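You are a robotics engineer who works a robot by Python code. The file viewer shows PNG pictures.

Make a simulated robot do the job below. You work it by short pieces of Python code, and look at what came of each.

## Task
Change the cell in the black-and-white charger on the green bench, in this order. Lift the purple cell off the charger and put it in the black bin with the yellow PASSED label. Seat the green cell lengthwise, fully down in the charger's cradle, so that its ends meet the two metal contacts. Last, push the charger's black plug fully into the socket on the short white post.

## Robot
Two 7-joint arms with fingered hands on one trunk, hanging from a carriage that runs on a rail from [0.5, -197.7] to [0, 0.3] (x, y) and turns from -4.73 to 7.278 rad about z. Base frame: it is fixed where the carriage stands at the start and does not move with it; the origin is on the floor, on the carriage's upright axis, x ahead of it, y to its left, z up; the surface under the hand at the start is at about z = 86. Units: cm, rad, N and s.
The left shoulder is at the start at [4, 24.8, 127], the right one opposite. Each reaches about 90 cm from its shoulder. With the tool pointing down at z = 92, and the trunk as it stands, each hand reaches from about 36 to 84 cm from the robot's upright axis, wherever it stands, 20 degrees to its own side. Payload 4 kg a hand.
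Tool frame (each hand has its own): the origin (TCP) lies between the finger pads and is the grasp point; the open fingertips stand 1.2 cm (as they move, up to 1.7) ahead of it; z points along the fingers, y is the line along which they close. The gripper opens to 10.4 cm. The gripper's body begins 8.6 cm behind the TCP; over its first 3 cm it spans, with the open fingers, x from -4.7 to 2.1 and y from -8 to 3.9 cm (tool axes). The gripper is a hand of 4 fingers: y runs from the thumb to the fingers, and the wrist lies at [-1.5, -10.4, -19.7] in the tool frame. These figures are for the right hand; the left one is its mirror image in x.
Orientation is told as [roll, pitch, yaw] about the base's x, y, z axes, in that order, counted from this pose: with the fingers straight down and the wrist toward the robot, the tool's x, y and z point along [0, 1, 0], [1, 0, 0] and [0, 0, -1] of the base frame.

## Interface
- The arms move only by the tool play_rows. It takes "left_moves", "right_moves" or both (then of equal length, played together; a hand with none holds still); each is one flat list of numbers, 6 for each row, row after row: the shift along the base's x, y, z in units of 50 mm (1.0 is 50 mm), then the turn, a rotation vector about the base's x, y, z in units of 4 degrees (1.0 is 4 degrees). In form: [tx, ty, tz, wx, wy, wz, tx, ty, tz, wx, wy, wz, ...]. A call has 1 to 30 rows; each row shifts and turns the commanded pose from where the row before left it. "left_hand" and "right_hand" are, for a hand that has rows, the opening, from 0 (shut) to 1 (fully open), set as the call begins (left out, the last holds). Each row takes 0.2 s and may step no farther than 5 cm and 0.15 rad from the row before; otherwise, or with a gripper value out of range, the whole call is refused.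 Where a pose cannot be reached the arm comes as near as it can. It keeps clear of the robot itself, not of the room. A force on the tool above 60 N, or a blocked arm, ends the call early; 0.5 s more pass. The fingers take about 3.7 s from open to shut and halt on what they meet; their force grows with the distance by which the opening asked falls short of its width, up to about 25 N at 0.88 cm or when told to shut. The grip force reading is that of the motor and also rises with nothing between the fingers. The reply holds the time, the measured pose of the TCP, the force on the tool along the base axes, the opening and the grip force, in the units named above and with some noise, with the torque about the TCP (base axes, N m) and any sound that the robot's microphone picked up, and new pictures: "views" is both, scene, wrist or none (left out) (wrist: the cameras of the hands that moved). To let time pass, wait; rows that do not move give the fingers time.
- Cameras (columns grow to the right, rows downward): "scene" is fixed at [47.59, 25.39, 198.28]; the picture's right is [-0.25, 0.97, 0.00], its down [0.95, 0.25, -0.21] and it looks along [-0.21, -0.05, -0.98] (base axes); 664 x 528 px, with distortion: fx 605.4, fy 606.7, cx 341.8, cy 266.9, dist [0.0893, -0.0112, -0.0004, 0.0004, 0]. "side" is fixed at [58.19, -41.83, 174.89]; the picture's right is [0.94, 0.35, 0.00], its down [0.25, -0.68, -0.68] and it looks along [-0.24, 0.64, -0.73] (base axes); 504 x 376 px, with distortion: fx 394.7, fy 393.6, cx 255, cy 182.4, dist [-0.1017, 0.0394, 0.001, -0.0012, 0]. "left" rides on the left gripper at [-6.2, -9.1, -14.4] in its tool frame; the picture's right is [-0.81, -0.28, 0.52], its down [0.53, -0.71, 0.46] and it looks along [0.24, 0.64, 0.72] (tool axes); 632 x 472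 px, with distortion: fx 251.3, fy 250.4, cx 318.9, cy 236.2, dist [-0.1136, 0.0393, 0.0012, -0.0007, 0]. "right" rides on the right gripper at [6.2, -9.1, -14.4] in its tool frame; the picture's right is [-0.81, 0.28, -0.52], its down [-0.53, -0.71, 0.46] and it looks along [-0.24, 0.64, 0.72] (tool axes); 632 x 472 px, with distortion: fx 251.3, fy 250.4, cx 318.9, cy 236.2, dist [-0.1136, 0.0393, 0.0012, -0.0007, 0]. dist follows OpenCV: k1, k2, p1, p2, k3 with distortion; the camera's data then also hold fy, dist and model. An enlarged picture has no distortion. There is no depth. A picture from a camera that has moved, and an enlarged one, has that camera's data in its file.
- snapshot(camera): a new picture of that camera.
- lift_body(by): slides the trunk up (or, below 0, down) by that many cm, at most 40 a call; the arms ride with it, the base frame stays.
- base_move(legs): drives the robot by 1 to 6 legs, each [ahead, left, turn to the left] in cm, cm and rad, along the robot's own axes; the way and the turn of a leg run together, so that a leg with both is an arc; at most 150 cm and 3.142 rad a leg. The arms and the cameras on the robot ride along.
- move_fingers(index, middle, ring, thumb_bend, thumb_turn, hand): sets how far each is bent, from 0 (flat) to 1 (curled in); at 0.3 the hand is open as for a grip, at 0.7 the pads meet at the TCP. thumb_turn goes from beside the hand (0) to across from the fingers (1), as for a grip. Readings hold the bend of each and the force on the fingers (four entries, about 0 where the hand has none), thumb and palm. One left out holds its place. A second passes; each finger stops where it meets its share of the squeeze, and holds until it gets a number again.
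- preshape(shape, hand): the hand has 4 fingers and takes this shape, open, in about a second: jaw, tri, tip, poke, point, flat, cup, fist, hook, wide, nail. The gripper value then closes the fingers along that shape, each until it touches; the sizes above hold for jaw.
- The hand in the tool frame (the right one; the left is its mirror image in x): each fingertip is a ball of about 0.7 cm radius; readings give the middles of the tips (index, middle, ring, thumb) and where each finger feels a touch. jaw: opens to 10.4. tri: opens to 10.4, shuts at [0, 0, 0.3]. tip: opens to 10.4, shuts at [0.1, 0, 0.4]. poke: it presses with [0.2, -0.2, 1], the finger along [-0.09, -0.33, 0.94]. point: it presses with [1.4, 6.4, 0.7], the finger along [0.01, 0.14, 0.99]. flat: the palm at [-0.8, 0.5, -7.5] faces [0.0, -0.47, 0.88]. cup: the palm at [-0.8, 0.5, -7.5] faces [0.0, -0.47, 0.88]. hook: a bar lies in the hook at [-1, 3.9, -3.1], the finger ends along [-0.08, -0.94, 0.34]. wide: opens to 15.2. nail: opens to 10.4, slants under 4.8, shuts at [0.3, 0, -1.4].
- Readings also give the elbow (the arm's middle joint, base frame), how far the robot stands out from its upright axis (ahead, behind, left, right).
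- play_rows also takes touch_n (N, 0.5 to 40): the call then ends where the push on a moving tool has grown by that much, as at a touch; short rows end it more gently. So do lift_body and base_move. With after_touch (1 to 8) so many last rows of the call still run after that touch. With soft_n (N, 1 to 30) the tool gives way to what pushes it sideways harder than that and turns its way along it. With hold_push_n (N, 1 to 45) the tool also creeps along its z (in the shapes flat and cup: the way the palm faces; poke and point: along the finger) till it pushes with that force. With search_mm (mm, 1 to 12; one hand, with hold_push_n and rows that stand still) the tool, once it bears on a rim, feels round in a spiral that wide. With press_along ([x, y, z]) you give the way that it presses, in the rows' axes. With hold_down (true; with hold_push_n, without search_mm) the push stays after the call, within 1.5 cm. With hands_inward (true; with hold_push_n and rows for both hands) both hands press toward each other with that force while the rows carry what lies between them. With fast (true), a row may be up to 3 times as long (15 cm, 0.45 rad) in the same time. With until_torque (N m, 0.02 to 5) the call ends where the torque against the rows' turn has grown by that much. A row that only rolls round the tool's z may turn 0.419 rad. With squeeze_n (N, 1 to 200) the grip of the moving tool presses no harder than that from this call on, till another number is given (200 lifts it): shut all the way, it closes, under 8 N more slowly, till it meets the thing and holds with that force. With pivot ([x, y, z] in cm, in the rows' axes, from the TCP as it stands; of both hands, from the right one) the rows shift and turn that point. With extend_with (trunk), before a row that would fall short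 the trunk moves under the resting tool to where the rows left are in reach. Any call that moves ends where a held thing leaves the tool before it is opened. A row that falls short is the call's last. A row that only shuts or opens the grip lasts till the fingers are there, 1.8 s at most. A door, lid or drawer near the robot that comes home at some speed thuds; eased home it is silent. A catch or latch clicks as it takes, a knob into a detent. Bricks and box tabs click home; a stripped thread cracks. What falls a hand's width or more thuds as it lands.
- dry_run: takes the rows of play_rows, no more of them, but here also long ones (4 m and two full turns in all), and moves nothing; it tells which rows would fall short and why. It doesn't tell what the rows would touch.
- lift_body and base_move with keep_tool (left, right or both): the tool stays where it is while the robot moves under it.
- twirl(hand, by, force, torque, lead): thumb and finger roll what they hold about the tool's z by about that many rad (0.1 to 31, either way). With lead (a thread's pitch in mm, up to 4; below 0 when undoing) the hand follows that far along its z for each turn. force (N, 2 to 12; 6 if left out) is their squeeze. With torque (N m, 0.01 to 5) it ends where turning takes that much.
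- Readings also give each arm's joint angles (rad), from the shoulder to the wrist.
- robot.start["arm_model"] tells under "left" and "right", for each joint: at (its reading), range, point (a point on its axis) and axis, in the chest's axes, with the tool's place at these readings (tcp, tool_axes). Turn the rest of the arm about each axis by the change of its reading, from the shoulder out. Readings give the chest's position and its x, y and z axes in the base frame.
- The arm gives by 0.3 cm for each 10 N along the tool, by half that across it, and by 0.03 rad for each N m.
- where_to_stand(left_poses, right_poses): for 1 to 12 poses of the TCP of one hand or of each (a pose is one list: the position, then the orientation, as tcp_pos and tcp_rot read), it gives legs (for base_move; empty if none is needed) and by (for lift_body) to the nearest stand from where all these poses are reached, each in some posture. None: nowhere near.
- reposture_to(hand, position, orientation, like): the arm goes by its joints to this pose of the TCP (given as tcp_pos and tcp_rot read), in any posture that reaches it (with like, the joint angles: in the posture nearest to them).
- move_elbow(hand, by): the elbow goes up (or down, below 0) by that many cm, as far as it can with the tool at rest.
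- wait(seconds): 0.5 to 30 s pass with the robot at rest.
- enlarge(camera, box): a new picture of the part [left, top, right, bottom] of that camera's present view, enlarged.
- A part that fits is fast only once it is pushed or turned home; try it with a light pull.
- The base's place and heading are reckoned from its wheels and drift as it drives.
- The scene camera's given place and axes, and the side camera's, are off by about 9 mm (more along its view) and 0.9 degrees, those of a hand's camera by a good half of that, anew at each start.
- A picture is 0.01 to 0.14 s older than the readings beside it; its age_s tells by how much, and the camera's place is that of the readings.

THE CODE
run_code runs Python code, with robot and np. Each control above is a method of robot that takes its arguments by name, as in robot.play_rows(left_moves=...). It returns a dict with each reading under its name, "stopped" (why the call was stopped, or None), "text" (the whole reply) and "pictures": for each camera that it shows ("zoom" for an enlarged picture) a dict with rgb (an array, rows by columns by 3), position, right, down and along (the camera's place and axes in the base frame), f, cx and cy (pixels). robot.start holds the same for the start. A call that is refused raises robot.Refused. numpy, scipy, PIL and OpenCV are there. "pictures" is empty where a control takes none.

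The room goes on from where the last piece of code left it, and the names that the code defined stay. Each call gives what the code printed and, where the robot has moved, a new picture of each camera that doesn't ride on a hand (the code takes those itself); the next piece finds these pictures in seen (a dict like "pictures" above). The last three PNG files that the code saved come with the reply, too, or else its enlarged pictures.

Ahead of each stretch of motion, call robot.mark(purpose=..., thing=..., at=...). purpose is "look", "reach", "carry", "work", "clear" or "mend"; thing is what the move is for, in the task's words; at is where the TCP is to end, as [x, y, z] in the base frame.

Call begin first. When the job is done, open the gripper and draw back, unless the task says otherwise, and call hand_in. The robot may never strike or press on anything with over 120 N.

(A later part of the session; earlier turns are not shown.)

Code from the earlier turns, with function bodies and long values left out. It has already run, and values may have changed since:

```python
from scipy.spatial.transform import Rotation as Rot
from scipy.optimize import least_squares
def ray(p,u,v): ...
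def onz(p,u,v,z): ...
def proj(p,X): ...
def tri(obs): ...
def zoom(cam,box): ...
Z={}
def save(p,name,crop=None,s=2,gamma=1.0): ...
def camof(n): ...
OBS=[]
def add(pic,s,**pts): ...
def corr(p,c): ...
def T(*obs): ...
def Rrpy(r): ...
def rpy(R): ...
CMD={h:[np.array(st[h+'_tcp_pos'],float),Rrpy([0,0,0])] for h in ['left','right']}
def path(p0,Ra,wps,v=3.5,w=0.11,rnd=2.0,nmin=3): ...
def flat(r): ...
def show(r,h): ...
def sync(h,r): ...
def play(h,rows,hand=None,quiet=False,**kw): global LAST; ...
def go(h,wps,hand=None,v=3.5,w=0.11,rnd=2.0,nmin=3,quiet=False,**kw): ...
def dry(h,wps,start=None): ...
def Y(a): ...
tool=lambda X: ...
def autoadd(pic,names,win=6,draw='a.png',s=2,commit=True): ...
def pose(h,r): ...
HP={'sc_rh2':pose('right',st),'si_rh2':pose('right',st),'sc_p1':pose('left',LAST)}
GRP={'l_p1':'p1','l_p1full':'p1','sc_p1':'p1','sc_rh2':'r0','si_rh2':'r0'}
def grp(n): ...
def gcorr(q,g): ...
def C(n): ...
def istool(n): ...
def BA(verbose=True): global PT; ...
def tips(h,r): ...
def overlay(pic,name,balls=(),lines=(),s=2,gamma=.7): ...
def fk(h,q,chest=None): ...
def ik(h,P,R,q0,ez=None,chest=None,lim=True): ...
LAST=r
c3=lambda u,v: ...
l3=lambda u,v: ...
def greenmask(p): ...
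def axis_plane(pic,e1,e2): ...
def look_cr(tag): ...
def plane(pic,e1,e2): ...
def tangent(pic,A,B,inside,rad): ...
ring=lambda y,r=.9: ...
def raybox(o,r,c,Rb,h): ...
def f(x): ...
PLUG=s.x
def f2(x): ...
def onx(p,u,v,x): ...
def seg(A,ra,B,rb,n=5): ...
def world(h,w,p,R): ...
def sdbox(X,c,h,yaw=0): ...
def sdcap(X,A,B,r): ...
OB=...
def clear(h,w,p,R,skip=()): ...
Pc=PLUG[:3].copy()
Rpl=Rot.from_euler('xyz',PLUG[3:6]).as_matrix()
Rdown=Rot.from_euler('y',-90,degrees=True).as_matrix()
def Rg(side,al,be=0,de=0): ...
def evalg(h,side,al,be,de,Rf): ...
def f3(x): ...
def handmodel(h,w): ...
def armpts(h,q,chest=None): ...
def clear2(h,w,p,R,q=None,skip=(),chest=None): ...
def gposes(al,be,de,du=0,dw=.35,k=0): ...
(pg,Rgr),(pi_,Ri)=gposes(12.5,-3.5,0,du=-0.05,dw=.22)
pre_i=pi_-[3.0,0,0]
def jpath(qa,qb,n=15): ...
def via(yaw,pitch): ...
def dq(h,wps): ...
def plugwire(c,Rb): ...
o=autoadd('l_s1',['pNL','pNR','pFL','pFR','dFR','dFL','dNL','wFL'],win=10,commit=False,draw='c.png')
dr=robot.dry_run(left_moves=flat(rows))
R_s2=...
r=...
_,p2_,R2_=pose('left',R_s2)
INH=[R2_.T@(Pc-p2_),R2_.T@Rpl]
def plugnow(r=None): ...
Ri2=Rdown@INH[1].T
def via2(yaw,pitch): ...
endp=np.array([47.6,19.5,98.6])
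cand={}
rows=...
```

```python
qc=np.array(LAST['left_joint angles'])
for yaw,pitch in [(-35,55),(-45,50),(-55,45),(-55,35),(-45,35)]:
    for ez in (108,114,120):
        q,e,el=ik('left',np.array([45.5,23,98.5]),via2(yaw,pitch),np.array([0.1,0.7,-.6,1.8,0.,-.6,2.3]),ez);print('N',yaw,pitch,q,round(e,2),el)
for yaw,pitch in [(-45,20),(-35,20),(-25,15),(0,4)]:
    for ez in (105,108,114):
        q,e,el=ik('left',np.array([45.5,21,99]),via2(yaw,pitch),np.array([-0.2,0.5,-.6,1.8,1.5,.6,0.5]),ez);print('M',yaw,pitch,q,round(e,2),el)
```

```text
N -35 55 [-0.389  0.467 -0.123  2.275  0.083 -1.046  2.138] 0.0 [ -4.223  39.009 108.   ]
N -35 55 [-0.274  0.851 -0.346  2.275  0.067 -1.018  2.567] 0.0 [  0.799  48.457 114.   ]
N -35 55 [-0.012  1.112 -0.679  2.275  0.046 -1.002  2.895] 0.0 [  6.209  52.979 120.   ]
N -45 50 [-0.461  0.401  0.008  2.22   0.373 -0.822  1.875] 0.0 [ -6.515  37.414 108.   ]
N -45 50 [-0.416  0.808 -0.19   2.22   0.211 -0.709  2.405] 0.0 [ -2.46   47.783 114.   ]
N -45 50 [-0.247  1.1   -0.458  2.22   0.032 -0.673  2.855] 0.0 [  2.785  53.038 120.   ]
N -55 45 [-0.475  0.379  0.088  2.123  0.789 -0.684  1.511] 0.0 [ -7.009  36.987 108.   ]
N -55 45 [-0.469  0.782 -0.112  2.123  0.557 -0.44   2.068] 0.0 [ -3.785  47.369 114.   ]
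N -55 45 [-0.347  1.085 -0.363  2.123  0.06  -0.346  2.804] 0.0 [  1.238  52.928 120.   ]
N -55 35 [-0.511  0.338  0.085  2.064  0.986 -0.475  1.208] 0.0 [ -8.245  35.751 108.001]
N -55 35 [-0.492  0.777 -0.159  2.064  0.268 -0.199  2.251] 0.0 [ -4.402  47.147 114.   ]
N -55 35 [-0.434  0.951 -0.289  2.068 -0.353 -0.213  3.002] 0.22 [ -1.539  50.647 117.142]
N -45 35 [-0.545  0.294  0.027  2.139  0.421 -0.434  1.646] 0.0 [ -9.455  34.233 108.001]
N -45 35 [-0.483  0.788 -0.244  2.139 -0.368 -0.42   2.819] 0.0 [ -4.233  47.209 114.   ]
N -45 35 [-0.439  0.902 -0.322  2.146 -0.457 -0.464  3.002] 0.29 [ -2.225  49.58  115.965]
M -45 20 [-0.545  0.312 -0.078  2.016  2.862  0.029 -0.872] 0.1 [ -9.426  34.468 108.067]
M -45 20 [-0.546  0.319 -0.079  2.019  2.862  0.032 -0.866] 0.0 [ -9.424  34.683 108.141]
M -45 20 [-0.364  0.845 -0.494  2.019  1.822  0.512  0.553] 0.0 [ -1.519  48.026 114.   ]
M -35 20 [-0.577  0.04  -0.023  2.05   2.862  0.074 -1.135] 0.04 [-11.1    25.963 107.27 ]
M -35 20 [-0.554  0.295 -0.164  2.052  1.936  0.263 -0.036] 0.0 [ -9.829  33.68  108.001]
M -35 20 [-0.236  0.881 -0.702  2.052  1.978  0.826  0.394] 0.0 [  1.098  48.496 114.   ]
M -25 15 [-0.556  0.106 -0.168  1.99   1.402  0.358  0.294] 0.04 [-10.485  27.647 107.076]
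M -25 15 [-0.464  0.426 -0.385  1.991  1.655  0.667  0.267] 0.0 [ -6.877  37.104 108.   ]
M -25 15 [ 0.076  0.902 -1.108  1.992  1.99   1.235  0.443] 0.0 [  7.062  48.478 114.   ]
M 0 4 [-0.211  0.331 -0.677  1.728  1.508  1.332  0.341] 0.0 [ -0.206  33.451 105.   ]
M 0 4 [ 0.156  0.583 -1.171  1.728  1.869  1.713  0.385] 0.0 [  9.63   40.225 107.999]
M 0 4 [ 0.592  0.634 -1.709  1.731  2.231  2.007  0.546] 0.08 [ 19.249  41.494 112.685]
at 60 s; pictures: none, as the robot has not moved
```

```python
rows,Pn,Rn=path(*CMD['left'],[([45.5,23,98.8],via2(-52,40))],v=2,w=0.11)
print(len(rows),min(clear('left',3.3,p,R.as_matrix())[0] for p,R in zip(Pn,Rn)))
dr=robot.dry_run(left_moves=flat(rows));print(dr['text'])
if 'every row is in reach' in dr['text']:
    robot.mark(purpose='carry',thing="charger's black plug to the socket",at=[47.6,19.5,98.6])
    r=play('left',rows)
def jpath2(qa,qb,n=11):
    pa=fk('left',qa)[0];pb=fk('left',qb)[0]
    for t in np.linspace(0,1,n):
        q=qa+(qb-qa)*t;p,R,pts,_=fk('left',q);c=p+R@INH[0];Rb=R@INH[1]
        W=np.array([x for l in plugwire(c,Rb) for x in l])
        print(round(t,2),p,round(sdcap(p[None],pa,pb,0)[0],1),'plug-plate',round(min(OB['plate'](W).min(),OB['post'](W).min()),1),clear2('left',3.3,p,R,q)[:2])
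qa=np.array(LAST['left_joint angles'])
pM=np.array([45.5,21.5,99]);RM=via2(-25,15)
qb,e,el=ik('left',pM,RM,np.array([-0.2,0.5,-.6,1.8,1.5,.6,0.5]),108.5);print(qa,qb,el);jpath2(qa,qb)
Z['l_s4']=zoom('left',[250,180,450,370]);GRP['l_s4']='s4';R_s4=LAST
overlay('l_s4','a.png',[],plugwire(*plugnow()),gamma=.6,s=1.5)
Z['sc_s4']=zoom('scene',[275,350,385,438]);overlay('sc_s4','b.png',[],plugwire(*plugnow())[-2:],gamma=.6)
Z['si_s4']=zoom('side',[270,170,354,233]);overlay('si_s4','c.png',[],plugwire(*plugnow())[-2:],gamma=.6)
```

```text
15 (2.8, 'charger', 'middle')
every row is in reach
left fingertips at the last pose, as now bent (base frame): [[47.5, 24.1, 98.3], [46.6, 23.8, 96.9], [40.2, 27.6, 98.1], [44.1, 21.4, 99.9]]
t 63.1 stopped: None
  tcp_pos [45.37, 22.97, 98.64]
  tcp_rot [-1.35, 0.546, 0.72]
  contact_force [1.3, 1.2, -0.6]
  torque [0.09, -0.07, 0.02]
  grip_width 2.8
  grip_force 22.4
  finger forces [10.7, 12.1, 0.1, 0.0, 20.4, 0.0]
  fingertips [[-0.81, 2.18, 0.37], [0.83, 2.34, 0.44], [2.5, -0.39, -6.47], [0.04, -2.33, 0.3]]
  joint angles [-0.396, 1.019, -0.339, 2.131, -0.23, -0.36, 2.957]
  elbow [-0.36, 52.15, 118.29]
 | left_touch: [[-0.9, 1.77, 0.42], [0.79, 1.77, 0.43], -, [0.05, -1.8, 0.33]]
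 | left joints allow a turn about the tool's z of: [6.283, -2.967]
 | chest position: [0.01, -0.06, 136.06]
 | stops so far: 1
[-0.396  1.019 -0.339  2.131 -0.23  -0.36   2.957] [-0.44   0.496 -0.427  1.995  1.696  0.724  0.283] [ -5.868  39.088 108.5  ]
0.0 [45.451 22.903 98.759] 0.0 plug-plate 4.2 [(3.86, 'ctrl', 'palm'), (4.26, 'charger', 'palm')]
0.1 [43.797 19.668 98.306] 2.6 plug-plate 5.9 [(5.15, 'charger', 'palm'), (5.39, 'ctrl', 'palm')]
0.2 [42.541 16.903 98.921] 5.5 plug-plate 7.3 [(5.94, 'bin', 'flange'), (6.84, 'plate', 'index')]
0.3 [ 41.82   14.875 100.254] 7.7 plug-plate 8.2 [(5.72, 'bin', 'flange'), (7.4, 'plate', 'index')]
0.4 [ 41.674  13.741 101.897] 9.1 plug-plate 8.8 [(5.69, 'bin', 'drum'), (7.5, 'plate', 'index')]
0.5 [ 42.051  13.542 103.44 ] 9.7 plug-plate 8.8 [(4.23, 'bin', 'drum'), (7.07, 'plate', 'middle')]
0.6 [ 42.828  14.217 104.506] 9.5 plug-plate 8.4 [(3.67, 'bin', 'drum'), (6.52, 'plate', 'middle')]
0.7 [ 43.817  15.617 104.776] 8.4 plug-plate 7.0 [(3.96, 'bin', 'drum'), (5.88, 'plate', 'middle')]
0.8 [ 44.777  17.511 104.014] 6.4 plug-plate 5.3 [(4.53, 'bin', 'drum'), (5.32, 'plate', 'middle')]
0.9 [ 45.434  19.594 102.088] 3.6 plug-plate 4.2 [(4.63, 'bin', 'forearm'), (5.08, 'plate', 'middle')]
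1.0 [45.5 21.5 99. ] 0.0 plug-plate 4.0 [(5.05, 'bin', 'forearm'), (5.28, 'plate', 'index')]
at 63 s; pictures: scene, side, a.png, b.png, c.png
```

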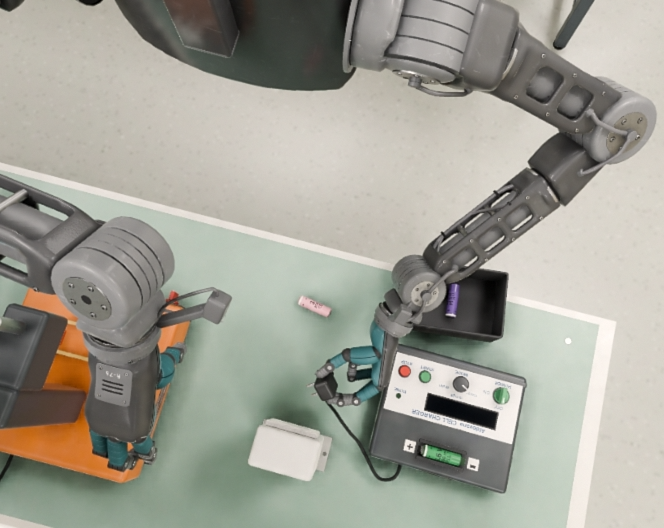

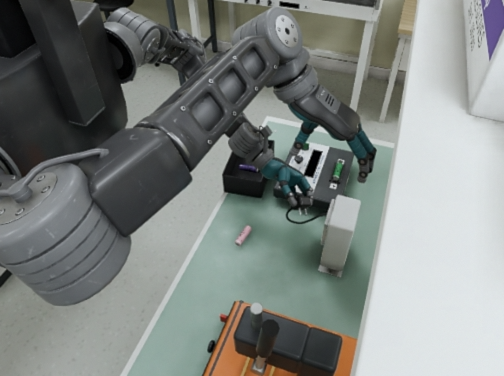

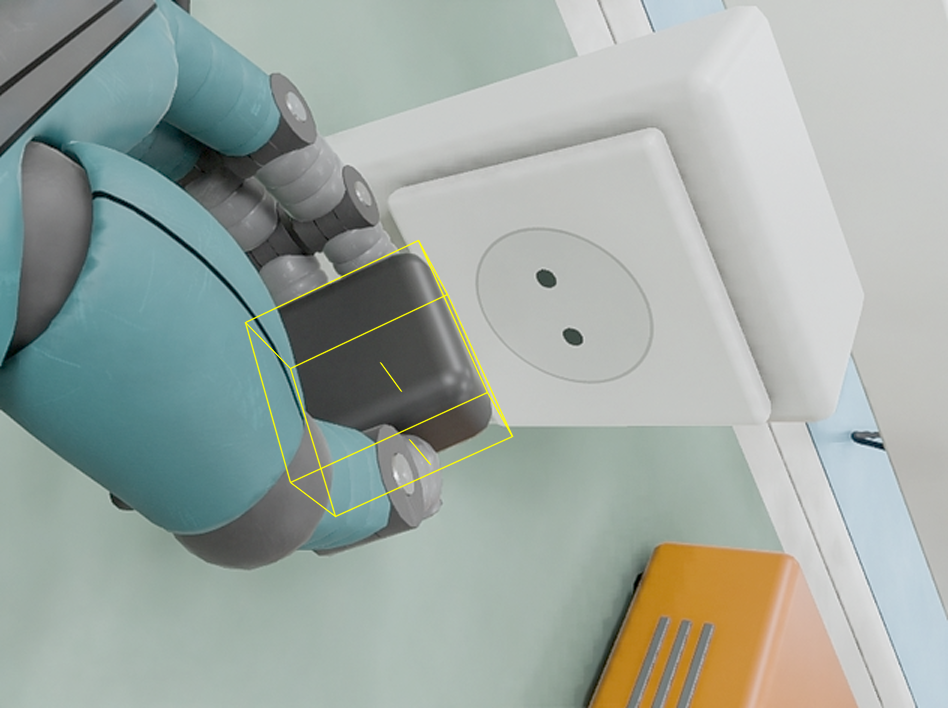

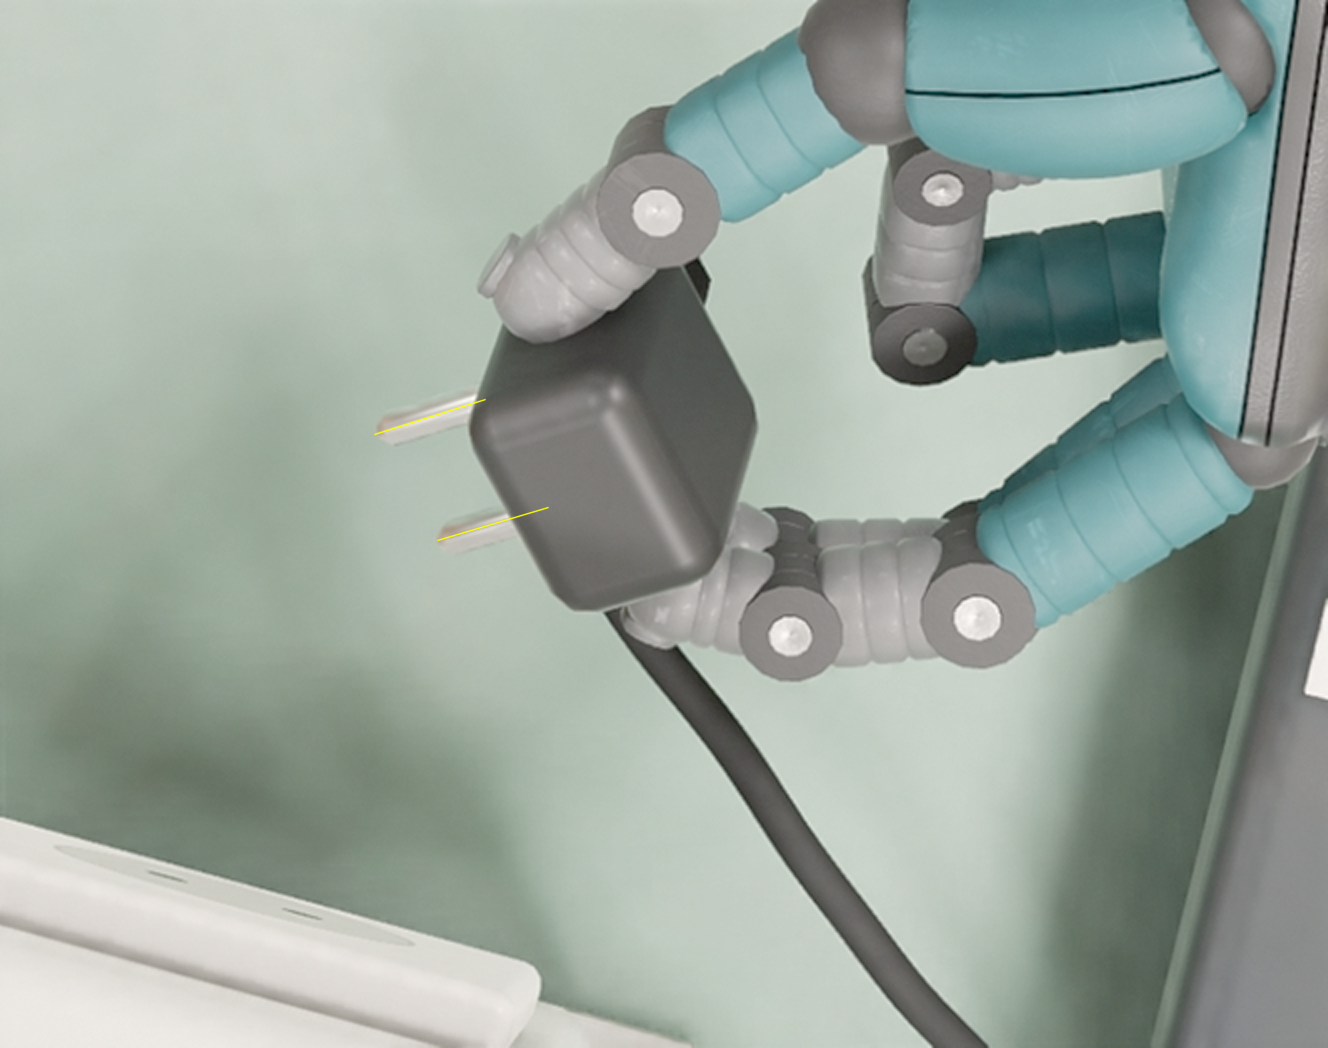

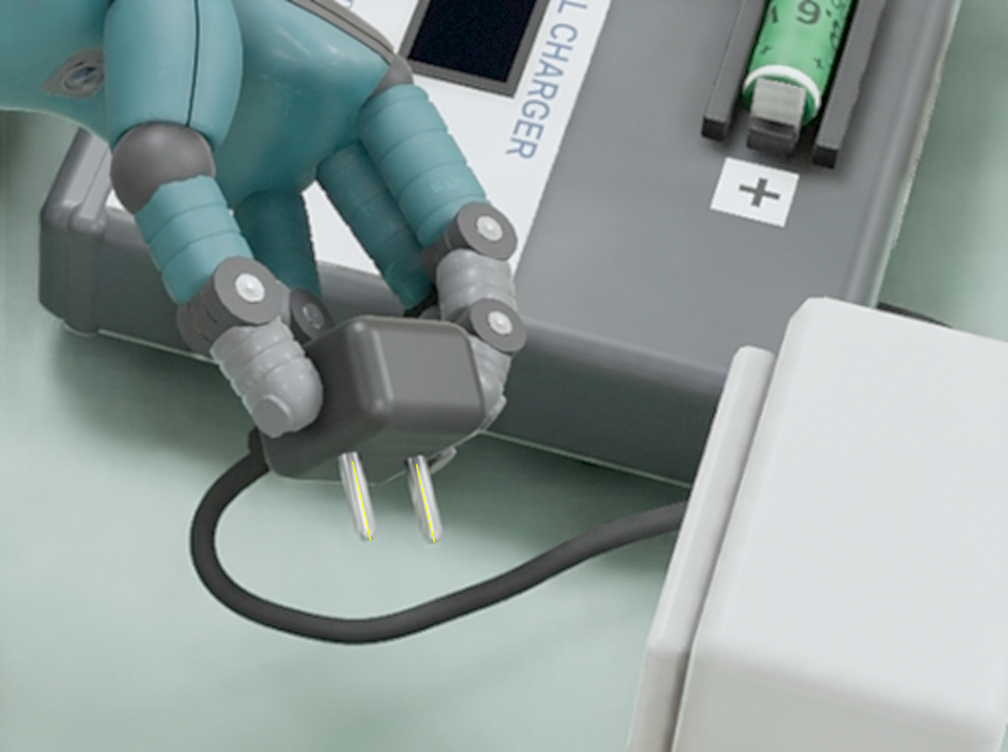

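```python
add('l_s4',1.5,hL=(546,278.5),hR=(573,336.5))
add('sc_s4',2,hL=(302,914),hR=(167,877));GRP['sc_s4']='s4'
BA(['hL','hR','pNL','bNL'])
def fitplug(sil,pinlines,pintips,c0,Rb0):
    rs=[ray(C(n),(u+.5)/s_-.5,(v+.5)/s_-.5) for n,s_,uvs in sil for u,v in uvs]
    def f(x):
        c=c0+x[:3];Rb=Rot.from_rotvec(x[3:6]).as_matrix()@Rb0
        r=[(raybox(o,r_,c,Rb,PLUG[6:9]-PLUG[9])-PLUG[9])/0.03 for o,r_ in rs]
        for n,s_,sg,uv in pinlines:
            o,r_=ray(C(n),(uv[0]+.5)/s_-.5,(uv[1]+.5)/s_-.5);nn=np.cross(r_,Rb[:,2]);r.append(nn@(c+Rb@[0,sg*.95,-2]-o)/np.linalg.norm(nn)/0.02)
        for n,s_,sg,uv in pintips:
            o,r_=ray(C(n),(uv[0]+.5)/s_-.5,(uv[1]+.5)/s_-.5);r+=list(np.cross(r_,c+Rb@[0,sg*.95,-x[6]]-o)/0.04)
        return np.array(r+[(x[6]-3)/.1]+list(x[:3]/.5)+list(x[3:6]/.1))
    s=least_squares(f,[0,0,0,0,0,0,3.],loss='soft_l1');print('fit',s.x[:3],np.degrees(s.x[3:6]),s.x[6],np.abs(s.fun).max())
    return c0+s.x[:3],Rot.from_rotvec(s.x[3:6]).as_matrix()@Rb0
c,Rb=fitplug([('sc_s4',2,[(488,362),(490,478),(540,573),(650,596),(742,485),(720,328),(745,378)]),('si_s4',2,[(400,317),(477,370),(330,332),(310,478),(465,440)]),('l_s4',1.5,[(300,298),(390,256),(445,295),(482,380),(465,443)])],
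 [('sc_s4',2,-1,(465,408)),('sc_s4',2,-1,(400,427)),('sc_s4',2,1,(505,527)),('sc_s4',2,1,(460,540)),('si_s4',2,-1,(350,462)),('si_s4',2,-1,(364,525)),('si_s4',2,1,(418,466)),('si_s4',2,1,(431,527))],
 [('sc_s4',2,-1,(381,433)),('sc_s4',2,1,(441,545)),('si_s4',2,-1,(367,537)),('si_s4',2,1,(434,539))],*plugnow())
_,p,R=pose('left',LAST);INH=[R.T@(c-p),R.T@Rb];Ri2=Rdown@INH[1].T
Sock=(PT['hL']+PT['hR'])/2;print(Sock)
pin_=Sock-[1.243,0,0]-Ri2@INH[0];print(pin_,np.degrees(rpy(Ri2)))
q,e,el=ik('left',pin_-[1,0,0],Ri2,np.array([-0.2,0.3,-.6,1.6,1.5,1.3,0.4]),105);print(q,clear2('left',3.3,pin_-[1,0,0],Ri2,q)[:4])
anc=np.array([55,32.5,87])
for yaw,pitch,ez,pM in [(-45,20,114,[45.5,23,99]),(-35,20,110,[46,22,99]),(-35,15,110,[46,22,99]),(-25,15,107,[46,22,99]),(-20,10,106,[46,21,99]),(-10,6,105.5,[46.5,20,99]),(0,3,105,[47,19.5,98.5])]:
    qb,e,el=ik('left',np.array(pM,float),via2(yaw,pitch),np.array([-0.2,0.5,-.6,1.8,1.5,.6,0.5]),ez)
    F=[(fk('left',qa+(qb-qa)*t),qa+(qb-qa)*t) for t in np.linspace(0,1,15)]
    print(yaw,pitch,qb,el,'dev',round(max(sdcap(f_[0][None],F[0][0][0],F[-1][0][0],0)[0] for f_,_ in F),1),'cord',round(max(np.linalg.norm(f_[0]+f_[1]@INH[1]@[-3.5,0,0]-anc) for f_,_ in F),1),min(clear2('left',3.3,f_[0],f_[1],q)[0] for f_,q in F))
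```

```text
scene [ 1.14  -0.087 -1.533] [ 0.289 -0.351 -0.259]
side [-0.142 -0.06  -0.088] [ 0.428 -0.438  0.654]
left [-0.127  0.292 -0.088] [ 0.592 -0.27   0.13 ]
right [-0.51   0.165 -0.802] [ 0.141 -0.112 -0.039]
l0 [-0.017  0.012  0.026] [-0.029 -0.016  0.073]
p1 [-0.008  0.001 -0.076] [ 0.114 -0.051  0.055]
p3 [0.012 0.003 0.03 ] [ 0.046 -0.071 -0.068]
p8 [-0.026  0.041  0.028] [ 0. -0. -0.]
q3 [ 0.01  -0.009 -0.051] [-0.109 -0.359 -0.151]
q6 [-0.075 -0.05   0.03 ] [-0.018  0.046  0.062]
r0 [ 0.084 -0.028 -0.007] [ 0.012 -0.006  0.02 ]
s1 [-0.006 -0.038  0.017] [ 0.059  0.028 -0.027]
s2 [ 0.056  0.088 -0.003] [-0. -0.  0.]
s4 [-0.018 -0.015 -0.012] [-0.004  0.028 -0.031]
bNL [53.951 25.962 86.095] [0.046 0.044 0.1  ]
hL [52.947 20.458 98.41 ] [0.041 0.037 0.081]
hR [52.955 18.561 98.416] [0.042 0.038 0.082]
pNL [50.587 40.013 90.898] [0.038 0.036 0.089]
rms 0.5281893086586006
fit [-0.131  0.215  0.015] [ 1.006 -2.498 -0.47 ] 3.1558907652345747 2.441314990134806
[52.951 19.51  98.413]
[51.484 19.442 98.239] [-102.065    2.175   86.138]
[ 0.056  0.358 -0.877  1.543  1.671  1.464  0.44 ] [(1.07, 'plate', 'middle'), (2.02, 'post', 'middle'), (2.19, 'bench', 'drum'), (2.2, 'pink', 'drum')]
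-45 20 [-0.451  0.811 -0.356  2.034  1.88   0.405  0.517] [ -3.482  47.559 114.   ] dev 7.5 cord 24.0 (2.99, 'bin', 'flange')
-35 20 [-0.482  0.567 -0.308  2.065  2.026  0.484  0.123] [ -6.308  41.4   110.   ] dev 8.8 cord 25.6 (3.86, 'ctrl', 'palm')
-35 15 [-0.458  0.586 -0.353  2.006  1.748  0.516  0.399] [ -5.61   41.813 110.   ] dev 8.2 cord 25.0 (3.18, 'bin', 'drum')
-25 15 [-0.545  0.155 -0.17   2.01   1.611  0.375  0.165] [-10.05   29.249 107.002] dev 8.1 cord 24.5 (3.86, 'ctrl', 'palm')
-20 10 [-0.505  0.143 -0.251  1.93   1.345  0.545  0.394] [ -8.991  28.622 106.424] dev 7.7 cord 24.9 (3.48, 'bin', 'drum')
-10 6 [-0.292  0.341 -0.579  1.817  1.524  1.069  0.355] [ -2.498  34.035 105.5  ] dev 10.2 cord 28.0 (2.9, 'bin', 'drum')
0 3 [-0.37  -0.103 -0.302  1.674  1.067  0.936  0.485] [ -4.89   20.508 105.   ] dev 7.3 cord 24.6 (2.47, 'bin', 'drum')
at 63 s; pictures: none, as the robot has not moved
```

```python
def ik2(P,R,q0,q2):
    def f(q):
        p,Rr,_,_=fk('left',q);return list(p-P)+list(20*Rot.from_matrix(Rr@R.T).as_rotvec())+[q[1]-q2]
    return least_squares(f,q0).x
pM=pin_+[-3.9,0,0.3];RM=via2(0,3)
qb=ik2(pM,RM,np.array([-0.2,0.2,-.6,1.7,1.4,1.2,0.4]),0.2);print(qb,fk('left',qb)[2][3]);jpath2(qa,qb,16)
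F=[(fk('left',qa+(qb-qa)*t),qa+(qb-qa)*t) for t in np.linspace(0,1,30)]
mc=min(clear2('left',3.3,f_[0],f_[1],q)[0] for f_,q in F);mp=min(OB['plate'](np.array([f_[0]+f_[1]@(INH[0]+INH[1]@[0,s_,-3.2]) for s_ in(-.95,.95)])).min() for f_,_ in F);print(mc,mp)
if mc[0]>1.8 and mp>1.0:
    robot.mark(purpose='carry',thing="charger's black plug to the socket",at=[float(x) for x in pM])
    try:
        r=robot.reposture_to(hand='left',position=[float(x) for x in pM],orientation=[float(x) for x in rpy(RM)],like=[float(x) for x in qb]);LAST=r;sync('left',r);show(r,'left')
    except robot.Refused as e: print('refused',e)
def look_s(tag,wire=True):
    Z['l_'+tag]=zoom('left',[270,190,450,350]);GRP['l_'+tag]=tag
    Z['sc_'+tag]=zoom('scene',[255,375,365,463]);Z['si_'+tag]=zoom('side',[280,185,364,248])
    for k,nm in (('l_','a.png'),('sc_','b.png'),('si_','c.png')):
        overlay(k+tag,nm,[(PT['hL'],.03),(PT['hR'],.03)] if wire else [],[],gamma=.7)
look_s('s5')
```

```text
[-0.207  0.2   -0.596  1.663  1.44   1.234  0.369] [ -0.112  29.522 104.083]
0.0 [45.451 22.903 98.759] 0.0 plug-plate 4.4 [(3.86, 'ctrl', 'palm'), (4.26, 'charger', 'palm')]
0.07 [44.614 20.321 98.269] 2.1 plug-plate 5.2 [(4.7, 'charger', 'palm'), (4.89, 'ctrl', 'palm')]
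0.13 [43.959 17.932 98.444] 3.9 plug-plate 5.9 [(5.34, 'bin', 'flange'), (5.53, 'plate', 'index')]
0.2 [43.534 15.869 99.158] 5.4 plug-plate 6.4 [(4.74, 'bin', 'flange'), (5.78, 'plate', 'index')]
0.27 [ 43.361  14.235 100.256] 6.9 plug-plate 7.0 [(4.55, 'bin', 'drum'), (5.84, 'plate', 'index')]
0.33 [ 43.438  13.089 101.571] 8.2 plug-plate 7.4 [(4.02, 'bin', 'drum'), (5.6, 'plate', 'middle')]
0.4 [ 43.745  12.455 102.937] 9.1 plug-plate 7.7 [(2.66, 'bin', 'drum'), (5.12, 'plate', 'middle')]
0.47 [ 44.244  12.32  104.194] 9.7 plug-plate 7.7 [(2.27, 'bin', 'drum'), (4.62, 'plate', 'middle')]
0.53 [ 44.888  12.639 105.203] 9.9 plug-plate 6.7 [(2.7, 'bin', 'forearm'), (4.15, 'plate', 'middle')]
0.6 [ 45.616  13.342 105.841] 9.7 plug-plate 5.7 [(2.61, 'bin', 'forearm'), (3.87, 'plate', 'middle')]
0.67 [ 46.361  14.336 106.012] 9.1 plug-plate 4.7 [(2.99, 'bin', 'forearm'), (3.76, 'plate', 'middle')]
0.73 [ 47.05   15.513 105.645] 8.1 plug-plate 3.8 [(3.47, 'plate', 'middle'), (3.61, 'bin', 'forearm')]
0.8 [ 47.6    16.748 104.701] 6.7 plug-plate 3.0 [(3.14, 'pink', 'drum'), (3.15, 'plate', 'middle')]
0.87 [ 47.928  17.906 103.174] 4.9 plug-plate 2.3 [(2.68, 'pink', 'drum'), (2.85, 'plate', 'middle')]
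0.93 [ 47.949  18.85  101.095] 2.6 plug-plate 1.7 [(2.77, 'pink', 'drum'), (3.22, 'plate', 'middle')]
1.0 [47.584 19.442 98.539] 0.0 plug-plate 2.2 [(2.93, 'pink', 'flange'), (3.64, 'bench', 'drum')]
(2.24, 'bin', 'drum') 1.5321120324295876
refused it found no way there; nothing moved
at 63 s; pictures: scene, side, a.png, b.png, c.png
```

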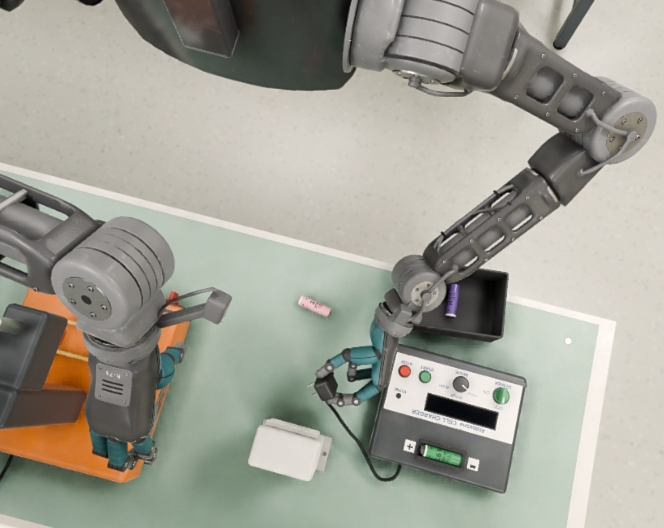

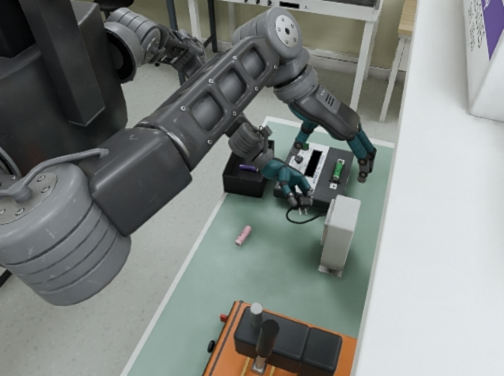

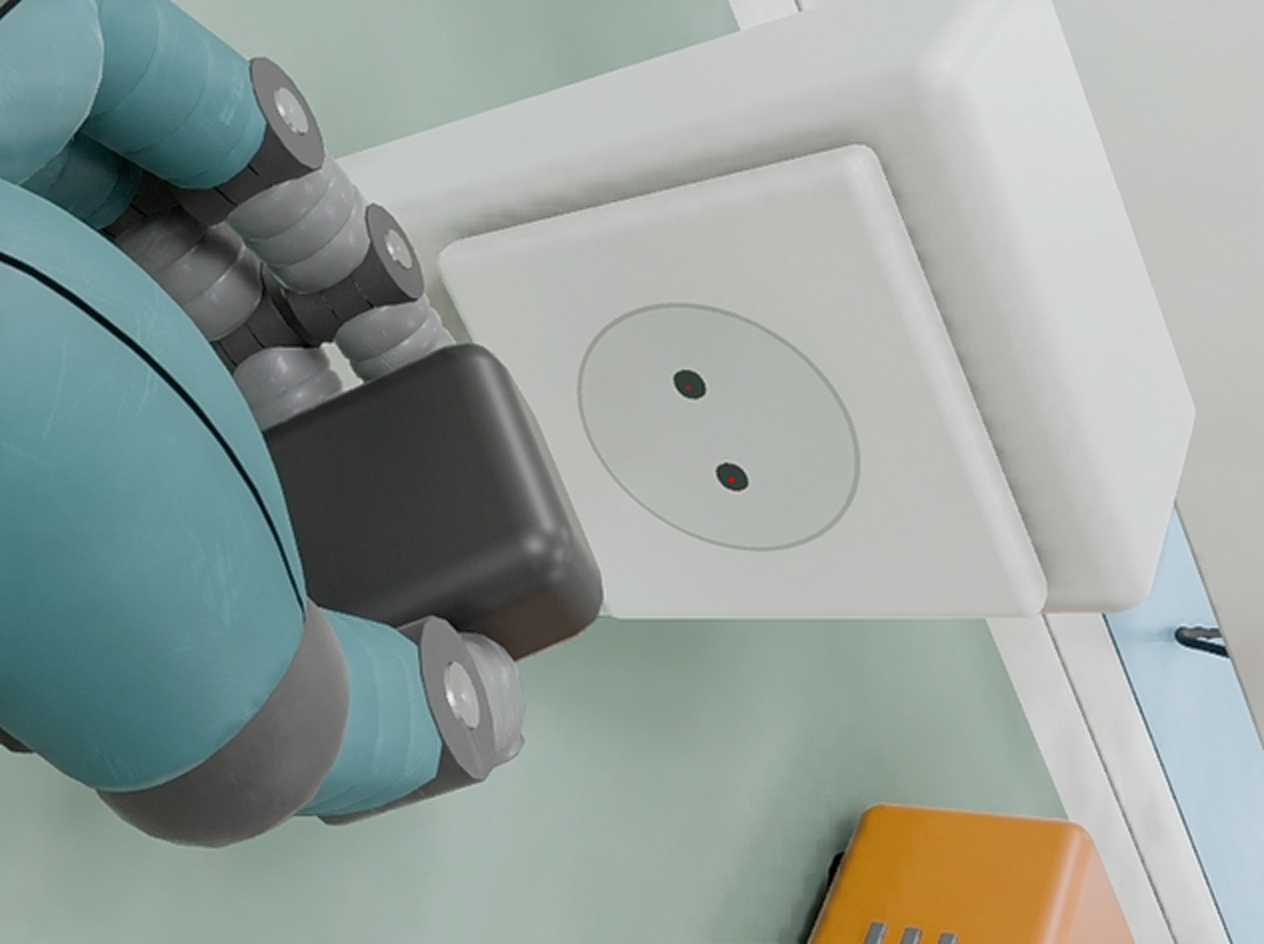

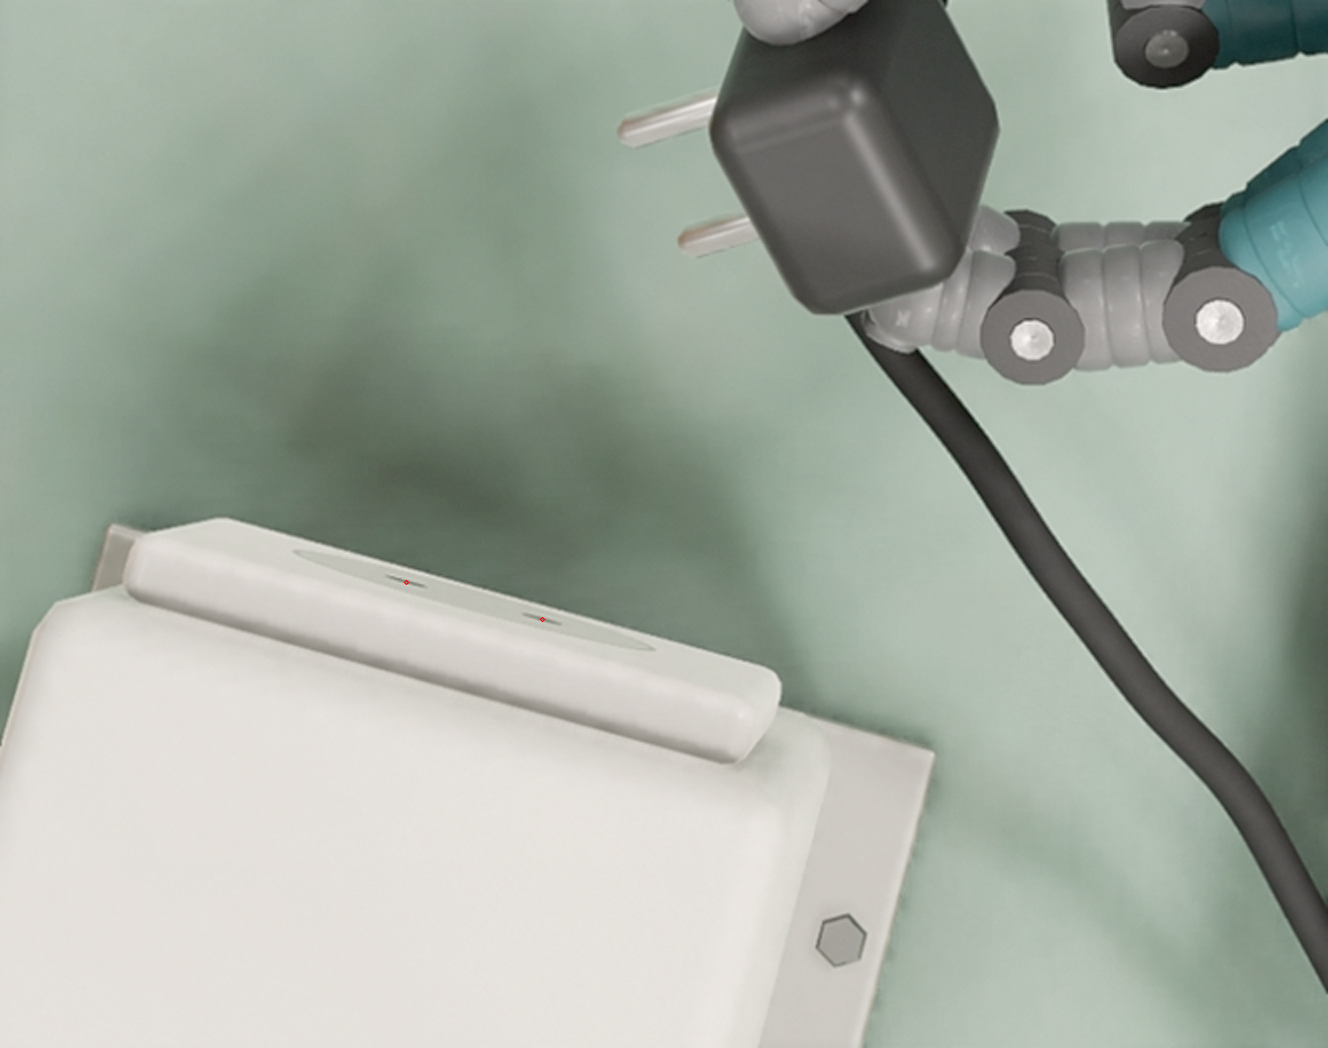

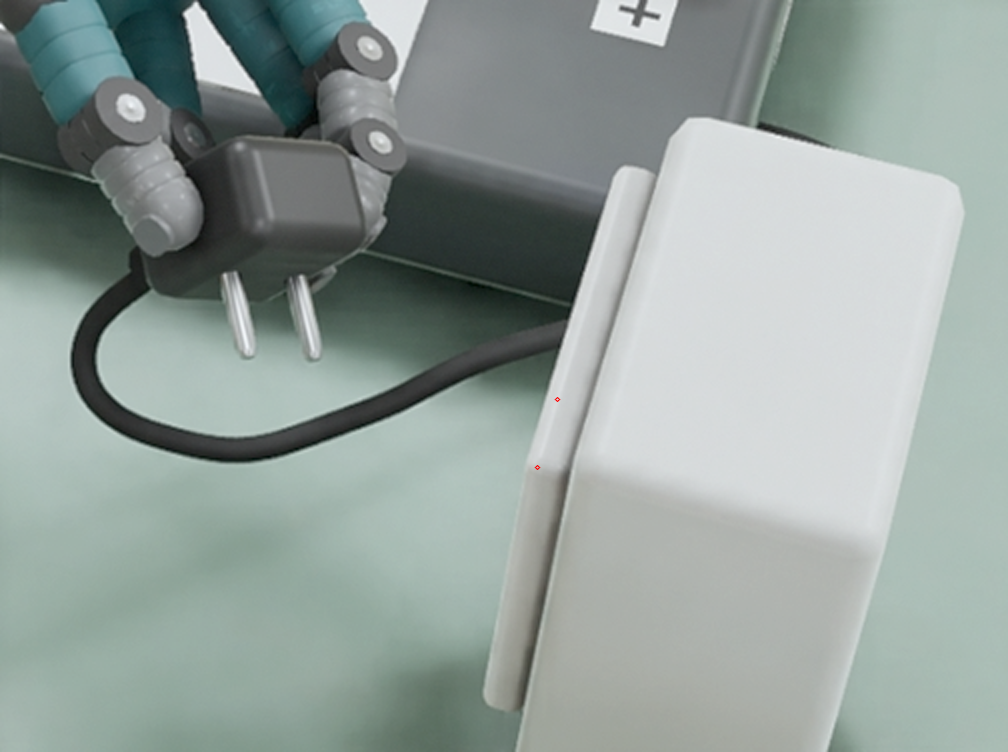

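```python
done=False
for yaw,pitch,q2,pM in [(-8,12,.3,[46,19.5,99.5]),(-15,15,.35,[45,20,100]),(-20,15,.45,[44.5,20.5,101]),(-20,18,.45,[44,20.5,102.5]),(-30,18,.6,[44,21,102.5])]:
    pM=np.array(pM,float);RM=via2(yaw,pitch)
    qb=ik2(pM,RM,np.array([-0.2,0.2,-.6,1.7,1.4,1.0,0.4]),q2)
    F=[(fk('left',qa+(qb-qa)*t),qa+(qb-qa)*t) for t in np.linspace(0,1,20)]
    mc=min(clear2('left',3.3,f_[0],f_[1],q)[0] for f_,q in F);cord=max(np.linalg.norm(f_[0]+f_[1]@INH[1]@[-3.5,0,0]-anc) for f_,_ in F)
    print(yaw,pitch,qb,mc,cord)
    if mc[0]<2.5 or cord>29.5 or qb[5]<.45: continue
    robot.mark(purpose='carry',thing="charger's black plug to the socket",at=[float(x) for x in pM])
    try:
        r=robot.reposture_to(hand='left',position=[float(x) for x in pM],orientation=[float(x) for x in rpy(RM)],like=[float(x) for x in qb]);LAST=r;sync('left',r);show(r,'left');done=True;break
    except robot.Refused as e: print('refused',e)
if done: look_s('s5')
```

```text
-8 12 [-0.332  0.3   -0.557  1.906  1.629  1.063  0.162] (3.86, 'ctrl', 'palm') 29.410385897311425
refused it found no way there; nothing moved
-15 15 [-0.429  0.35  -0.477  2.02   1.717  0.896  0.107] (3.86, 'ctrl', 'palm') 29.52926029396926
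-20 15 [-0.455  0.45  -0.461  2.083  1.785  0.84   0.129] (3.86, 'ctrl', 'palm') 29.812896095905593
-20 18 [-0.486  0.45  -0.438  2.173  1.908  0.846 -0.018] (3.86, 'ctrl', 'palm') 31.239490079727776
-30 18 [-0.513  0.6   -0.38   2.191  1.994  0.686  0.09 ] (3.86, 'ctrl', 'palm') 29.707819610902384
at 63 s; pictures: scene, side
```

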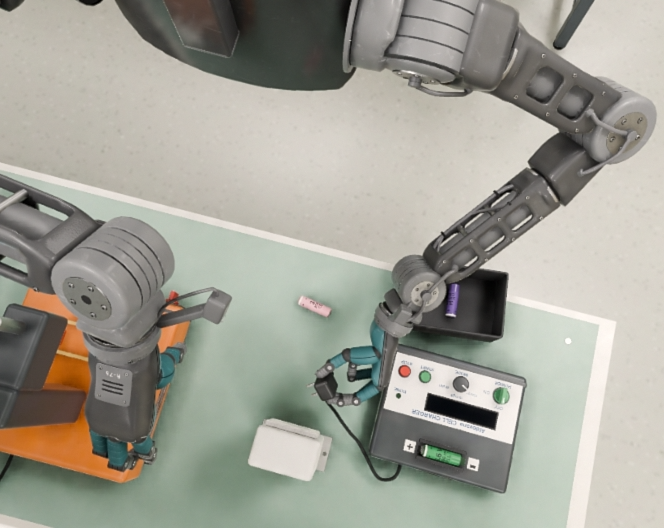

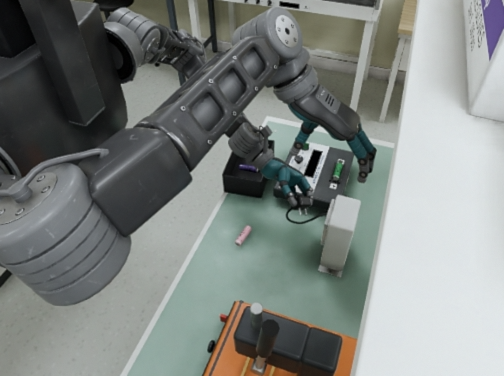

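```python
sync('left',LAST)
endp=pin_+[-3.6,0,0.2];endR=via2(0,2)
cand={}
for yaw,pitch,pv in [(-55,20,[45,20,101]),(-55,10,[45,19,103]),(-50,10,[45,19,103]),(-45,15,[45,20,101]),(-45,8,[45,19,103]),(-60,10,[45,18,103]),(-60,18,[45,19,102]),(-40,20,[45,20,100]),(-35,10,[45.5,19,101])]:
    rows,Pn,Rn=path(*CMD['left'],[(pv,via2(yaw,pitch)),(endp,endR)],v=2,w=0.08,rnd=1.5)
    cl=min(clear('left',3.3,p,R.as_matrix())[0] for p,R in zip(Pn,Rn))
    cb=min([c for p,R in zip(Pn,Rn) for c in clear('left',3.3,p,R.as_matrix()) if c[1] in('bin','ctrl')])
    cand[yaw,pitch]=rows
    print(yaw,pitch,len(rows),cl,cb,robot.dry_run(left_moves=flat(rows))['text'].split('\n')[0][:170])
```

```text
-55 20 19 (2.36, 'pink', 'wrist') (3.46, 'bin', 'wrist') every row is in reach
-55 10 21 (2.36, 'pink', 'wrist') (2.52, 'bin', 'wrist') every row is in reach
-50 10 20 (2.36, 'pink', 'wrist') (3.18, 'bin', 'wrist') every row is in reach
-45 15 18 (2.36, 'pink', 'wrist') (3.48, 'bin', 'wrist') every row is in reach
-45 8 19 (2.36, 'pink', 'wrist') (3.43, 'bin', 'wrist') every row is in reach
-60 10 22 (2.17, 'bin', 'wrist') (2.17, 'bin', 'wrist') every row is in reach
-60 18 21 (2.36, 'pink', 'wrist') (3.32, 'bin', 'wrist') every row is in reach
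-40 20 17 (2.36, 'pink', 'wrist') (3.73, 'ctrl', 'palm') left hand would fall short: row 10, 11, 12, 13, 14, 15, 16 (row 10: the arm would meet the robot's body; short by 0.3 cm and 0.07 rad; another posture of the arm reaches 
-35 10 17 (2.36, 'pink', 'wrist') (3.73, 'ctrl', 'palm') every row is in reach
at 63 s; pictures: scene, side
```

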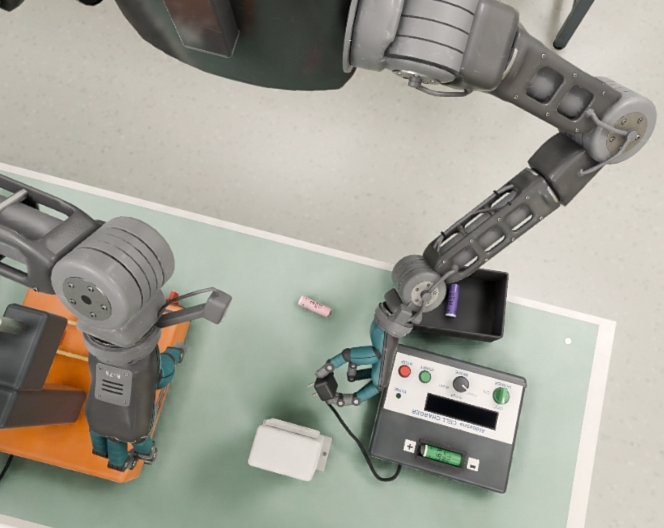

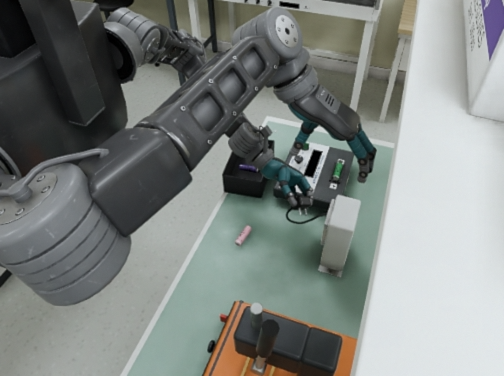

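```python
rows,Pn,Rn=path(*CMD['left'],[([45,19,102.8],via2(-50,12)),([46.3,19,100.7],via2(-22,7)),(endp,endR)],v=2,w=0.08,rnd=1.5)
worst=[]
for q2 in (0.1,0.35,0.6,0.8):
    q=np.array([-0.2,q2,-.6,1.7,1.4,1.2,0.4]);w_=[]
    for p,R in list(zip(Pn,Rn))[::-1][:-5]:
        q=ik2(p,R.as_matrix(),q,q2);w_.append(clear2('left',3.3,p,R.as_matrix(),q)[0])
    print(q2,min(w_));worst.append(min(w_)[0])
dr=robot.dry_run(left_moves=flat(rows));print(len(rows),dr['text'])
if 'every row is in reach' in dr['text'] and min(worst)>1.5:
    robot.mark(purpose='carry',thing="charger's black plug to the socket",at=[float(x) for x in endp])
    r=play('left',rows);look_s('s6')
```

```text
0.1 (2.51, 'pink', 'flange')
0.35 (2.51, 'pink', 'flange')
0.6 (2.51, 'pink', 'flange')
0.8 (2.51, 'pink', 'flange')
19 every row is in reach
left fingertips at the last pose, as now bent (base frame): [[48.3, 21.7, 99.4], [48.6, 21.7, 97.7], [42.0, 19.3, 95.0], [48.1, 17.1, 98.7]]
t 70.1 stopped: None
  tcp_pos [47.84, 19.48, 98.6]
  tcp_rot [-1.746, 0.044, 1.502]
  contact_force [-0.1, 1.1, 0.3]
  torque [0.03, 0.01, -0.01]
  grip_width 2.9
  grip_force 21.5
  finger forces [11.0, 10.3, 0.0, 0.0, 21.0, 0.0]
  fingertips [[-0.83, 2.19, 0.38], [0.86, 2.11, 0.24], [2.5, -0.39, -6.47], [-0.25, -2.34, 0.31]]
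  joint angles [-0.241, 0.122, -0.513, 1.642, 1.34, 1.155, 0.41]
  elbow [-0.9, 27.27, 104.1]
 | left_touch: [[-0.86, 1.69, 0.44], [0.84, 1.72, 0.37], -, [-0.29, -1.79, 0.31]]
 | left joints allow a turn about the tool's z of: [6.283, -4.189]
 | chest position: [0.0, -0.06, 136.1]
 | stops so far: 1
at 70 s; pictures: scene, side, a.png, b.png, c.png
```

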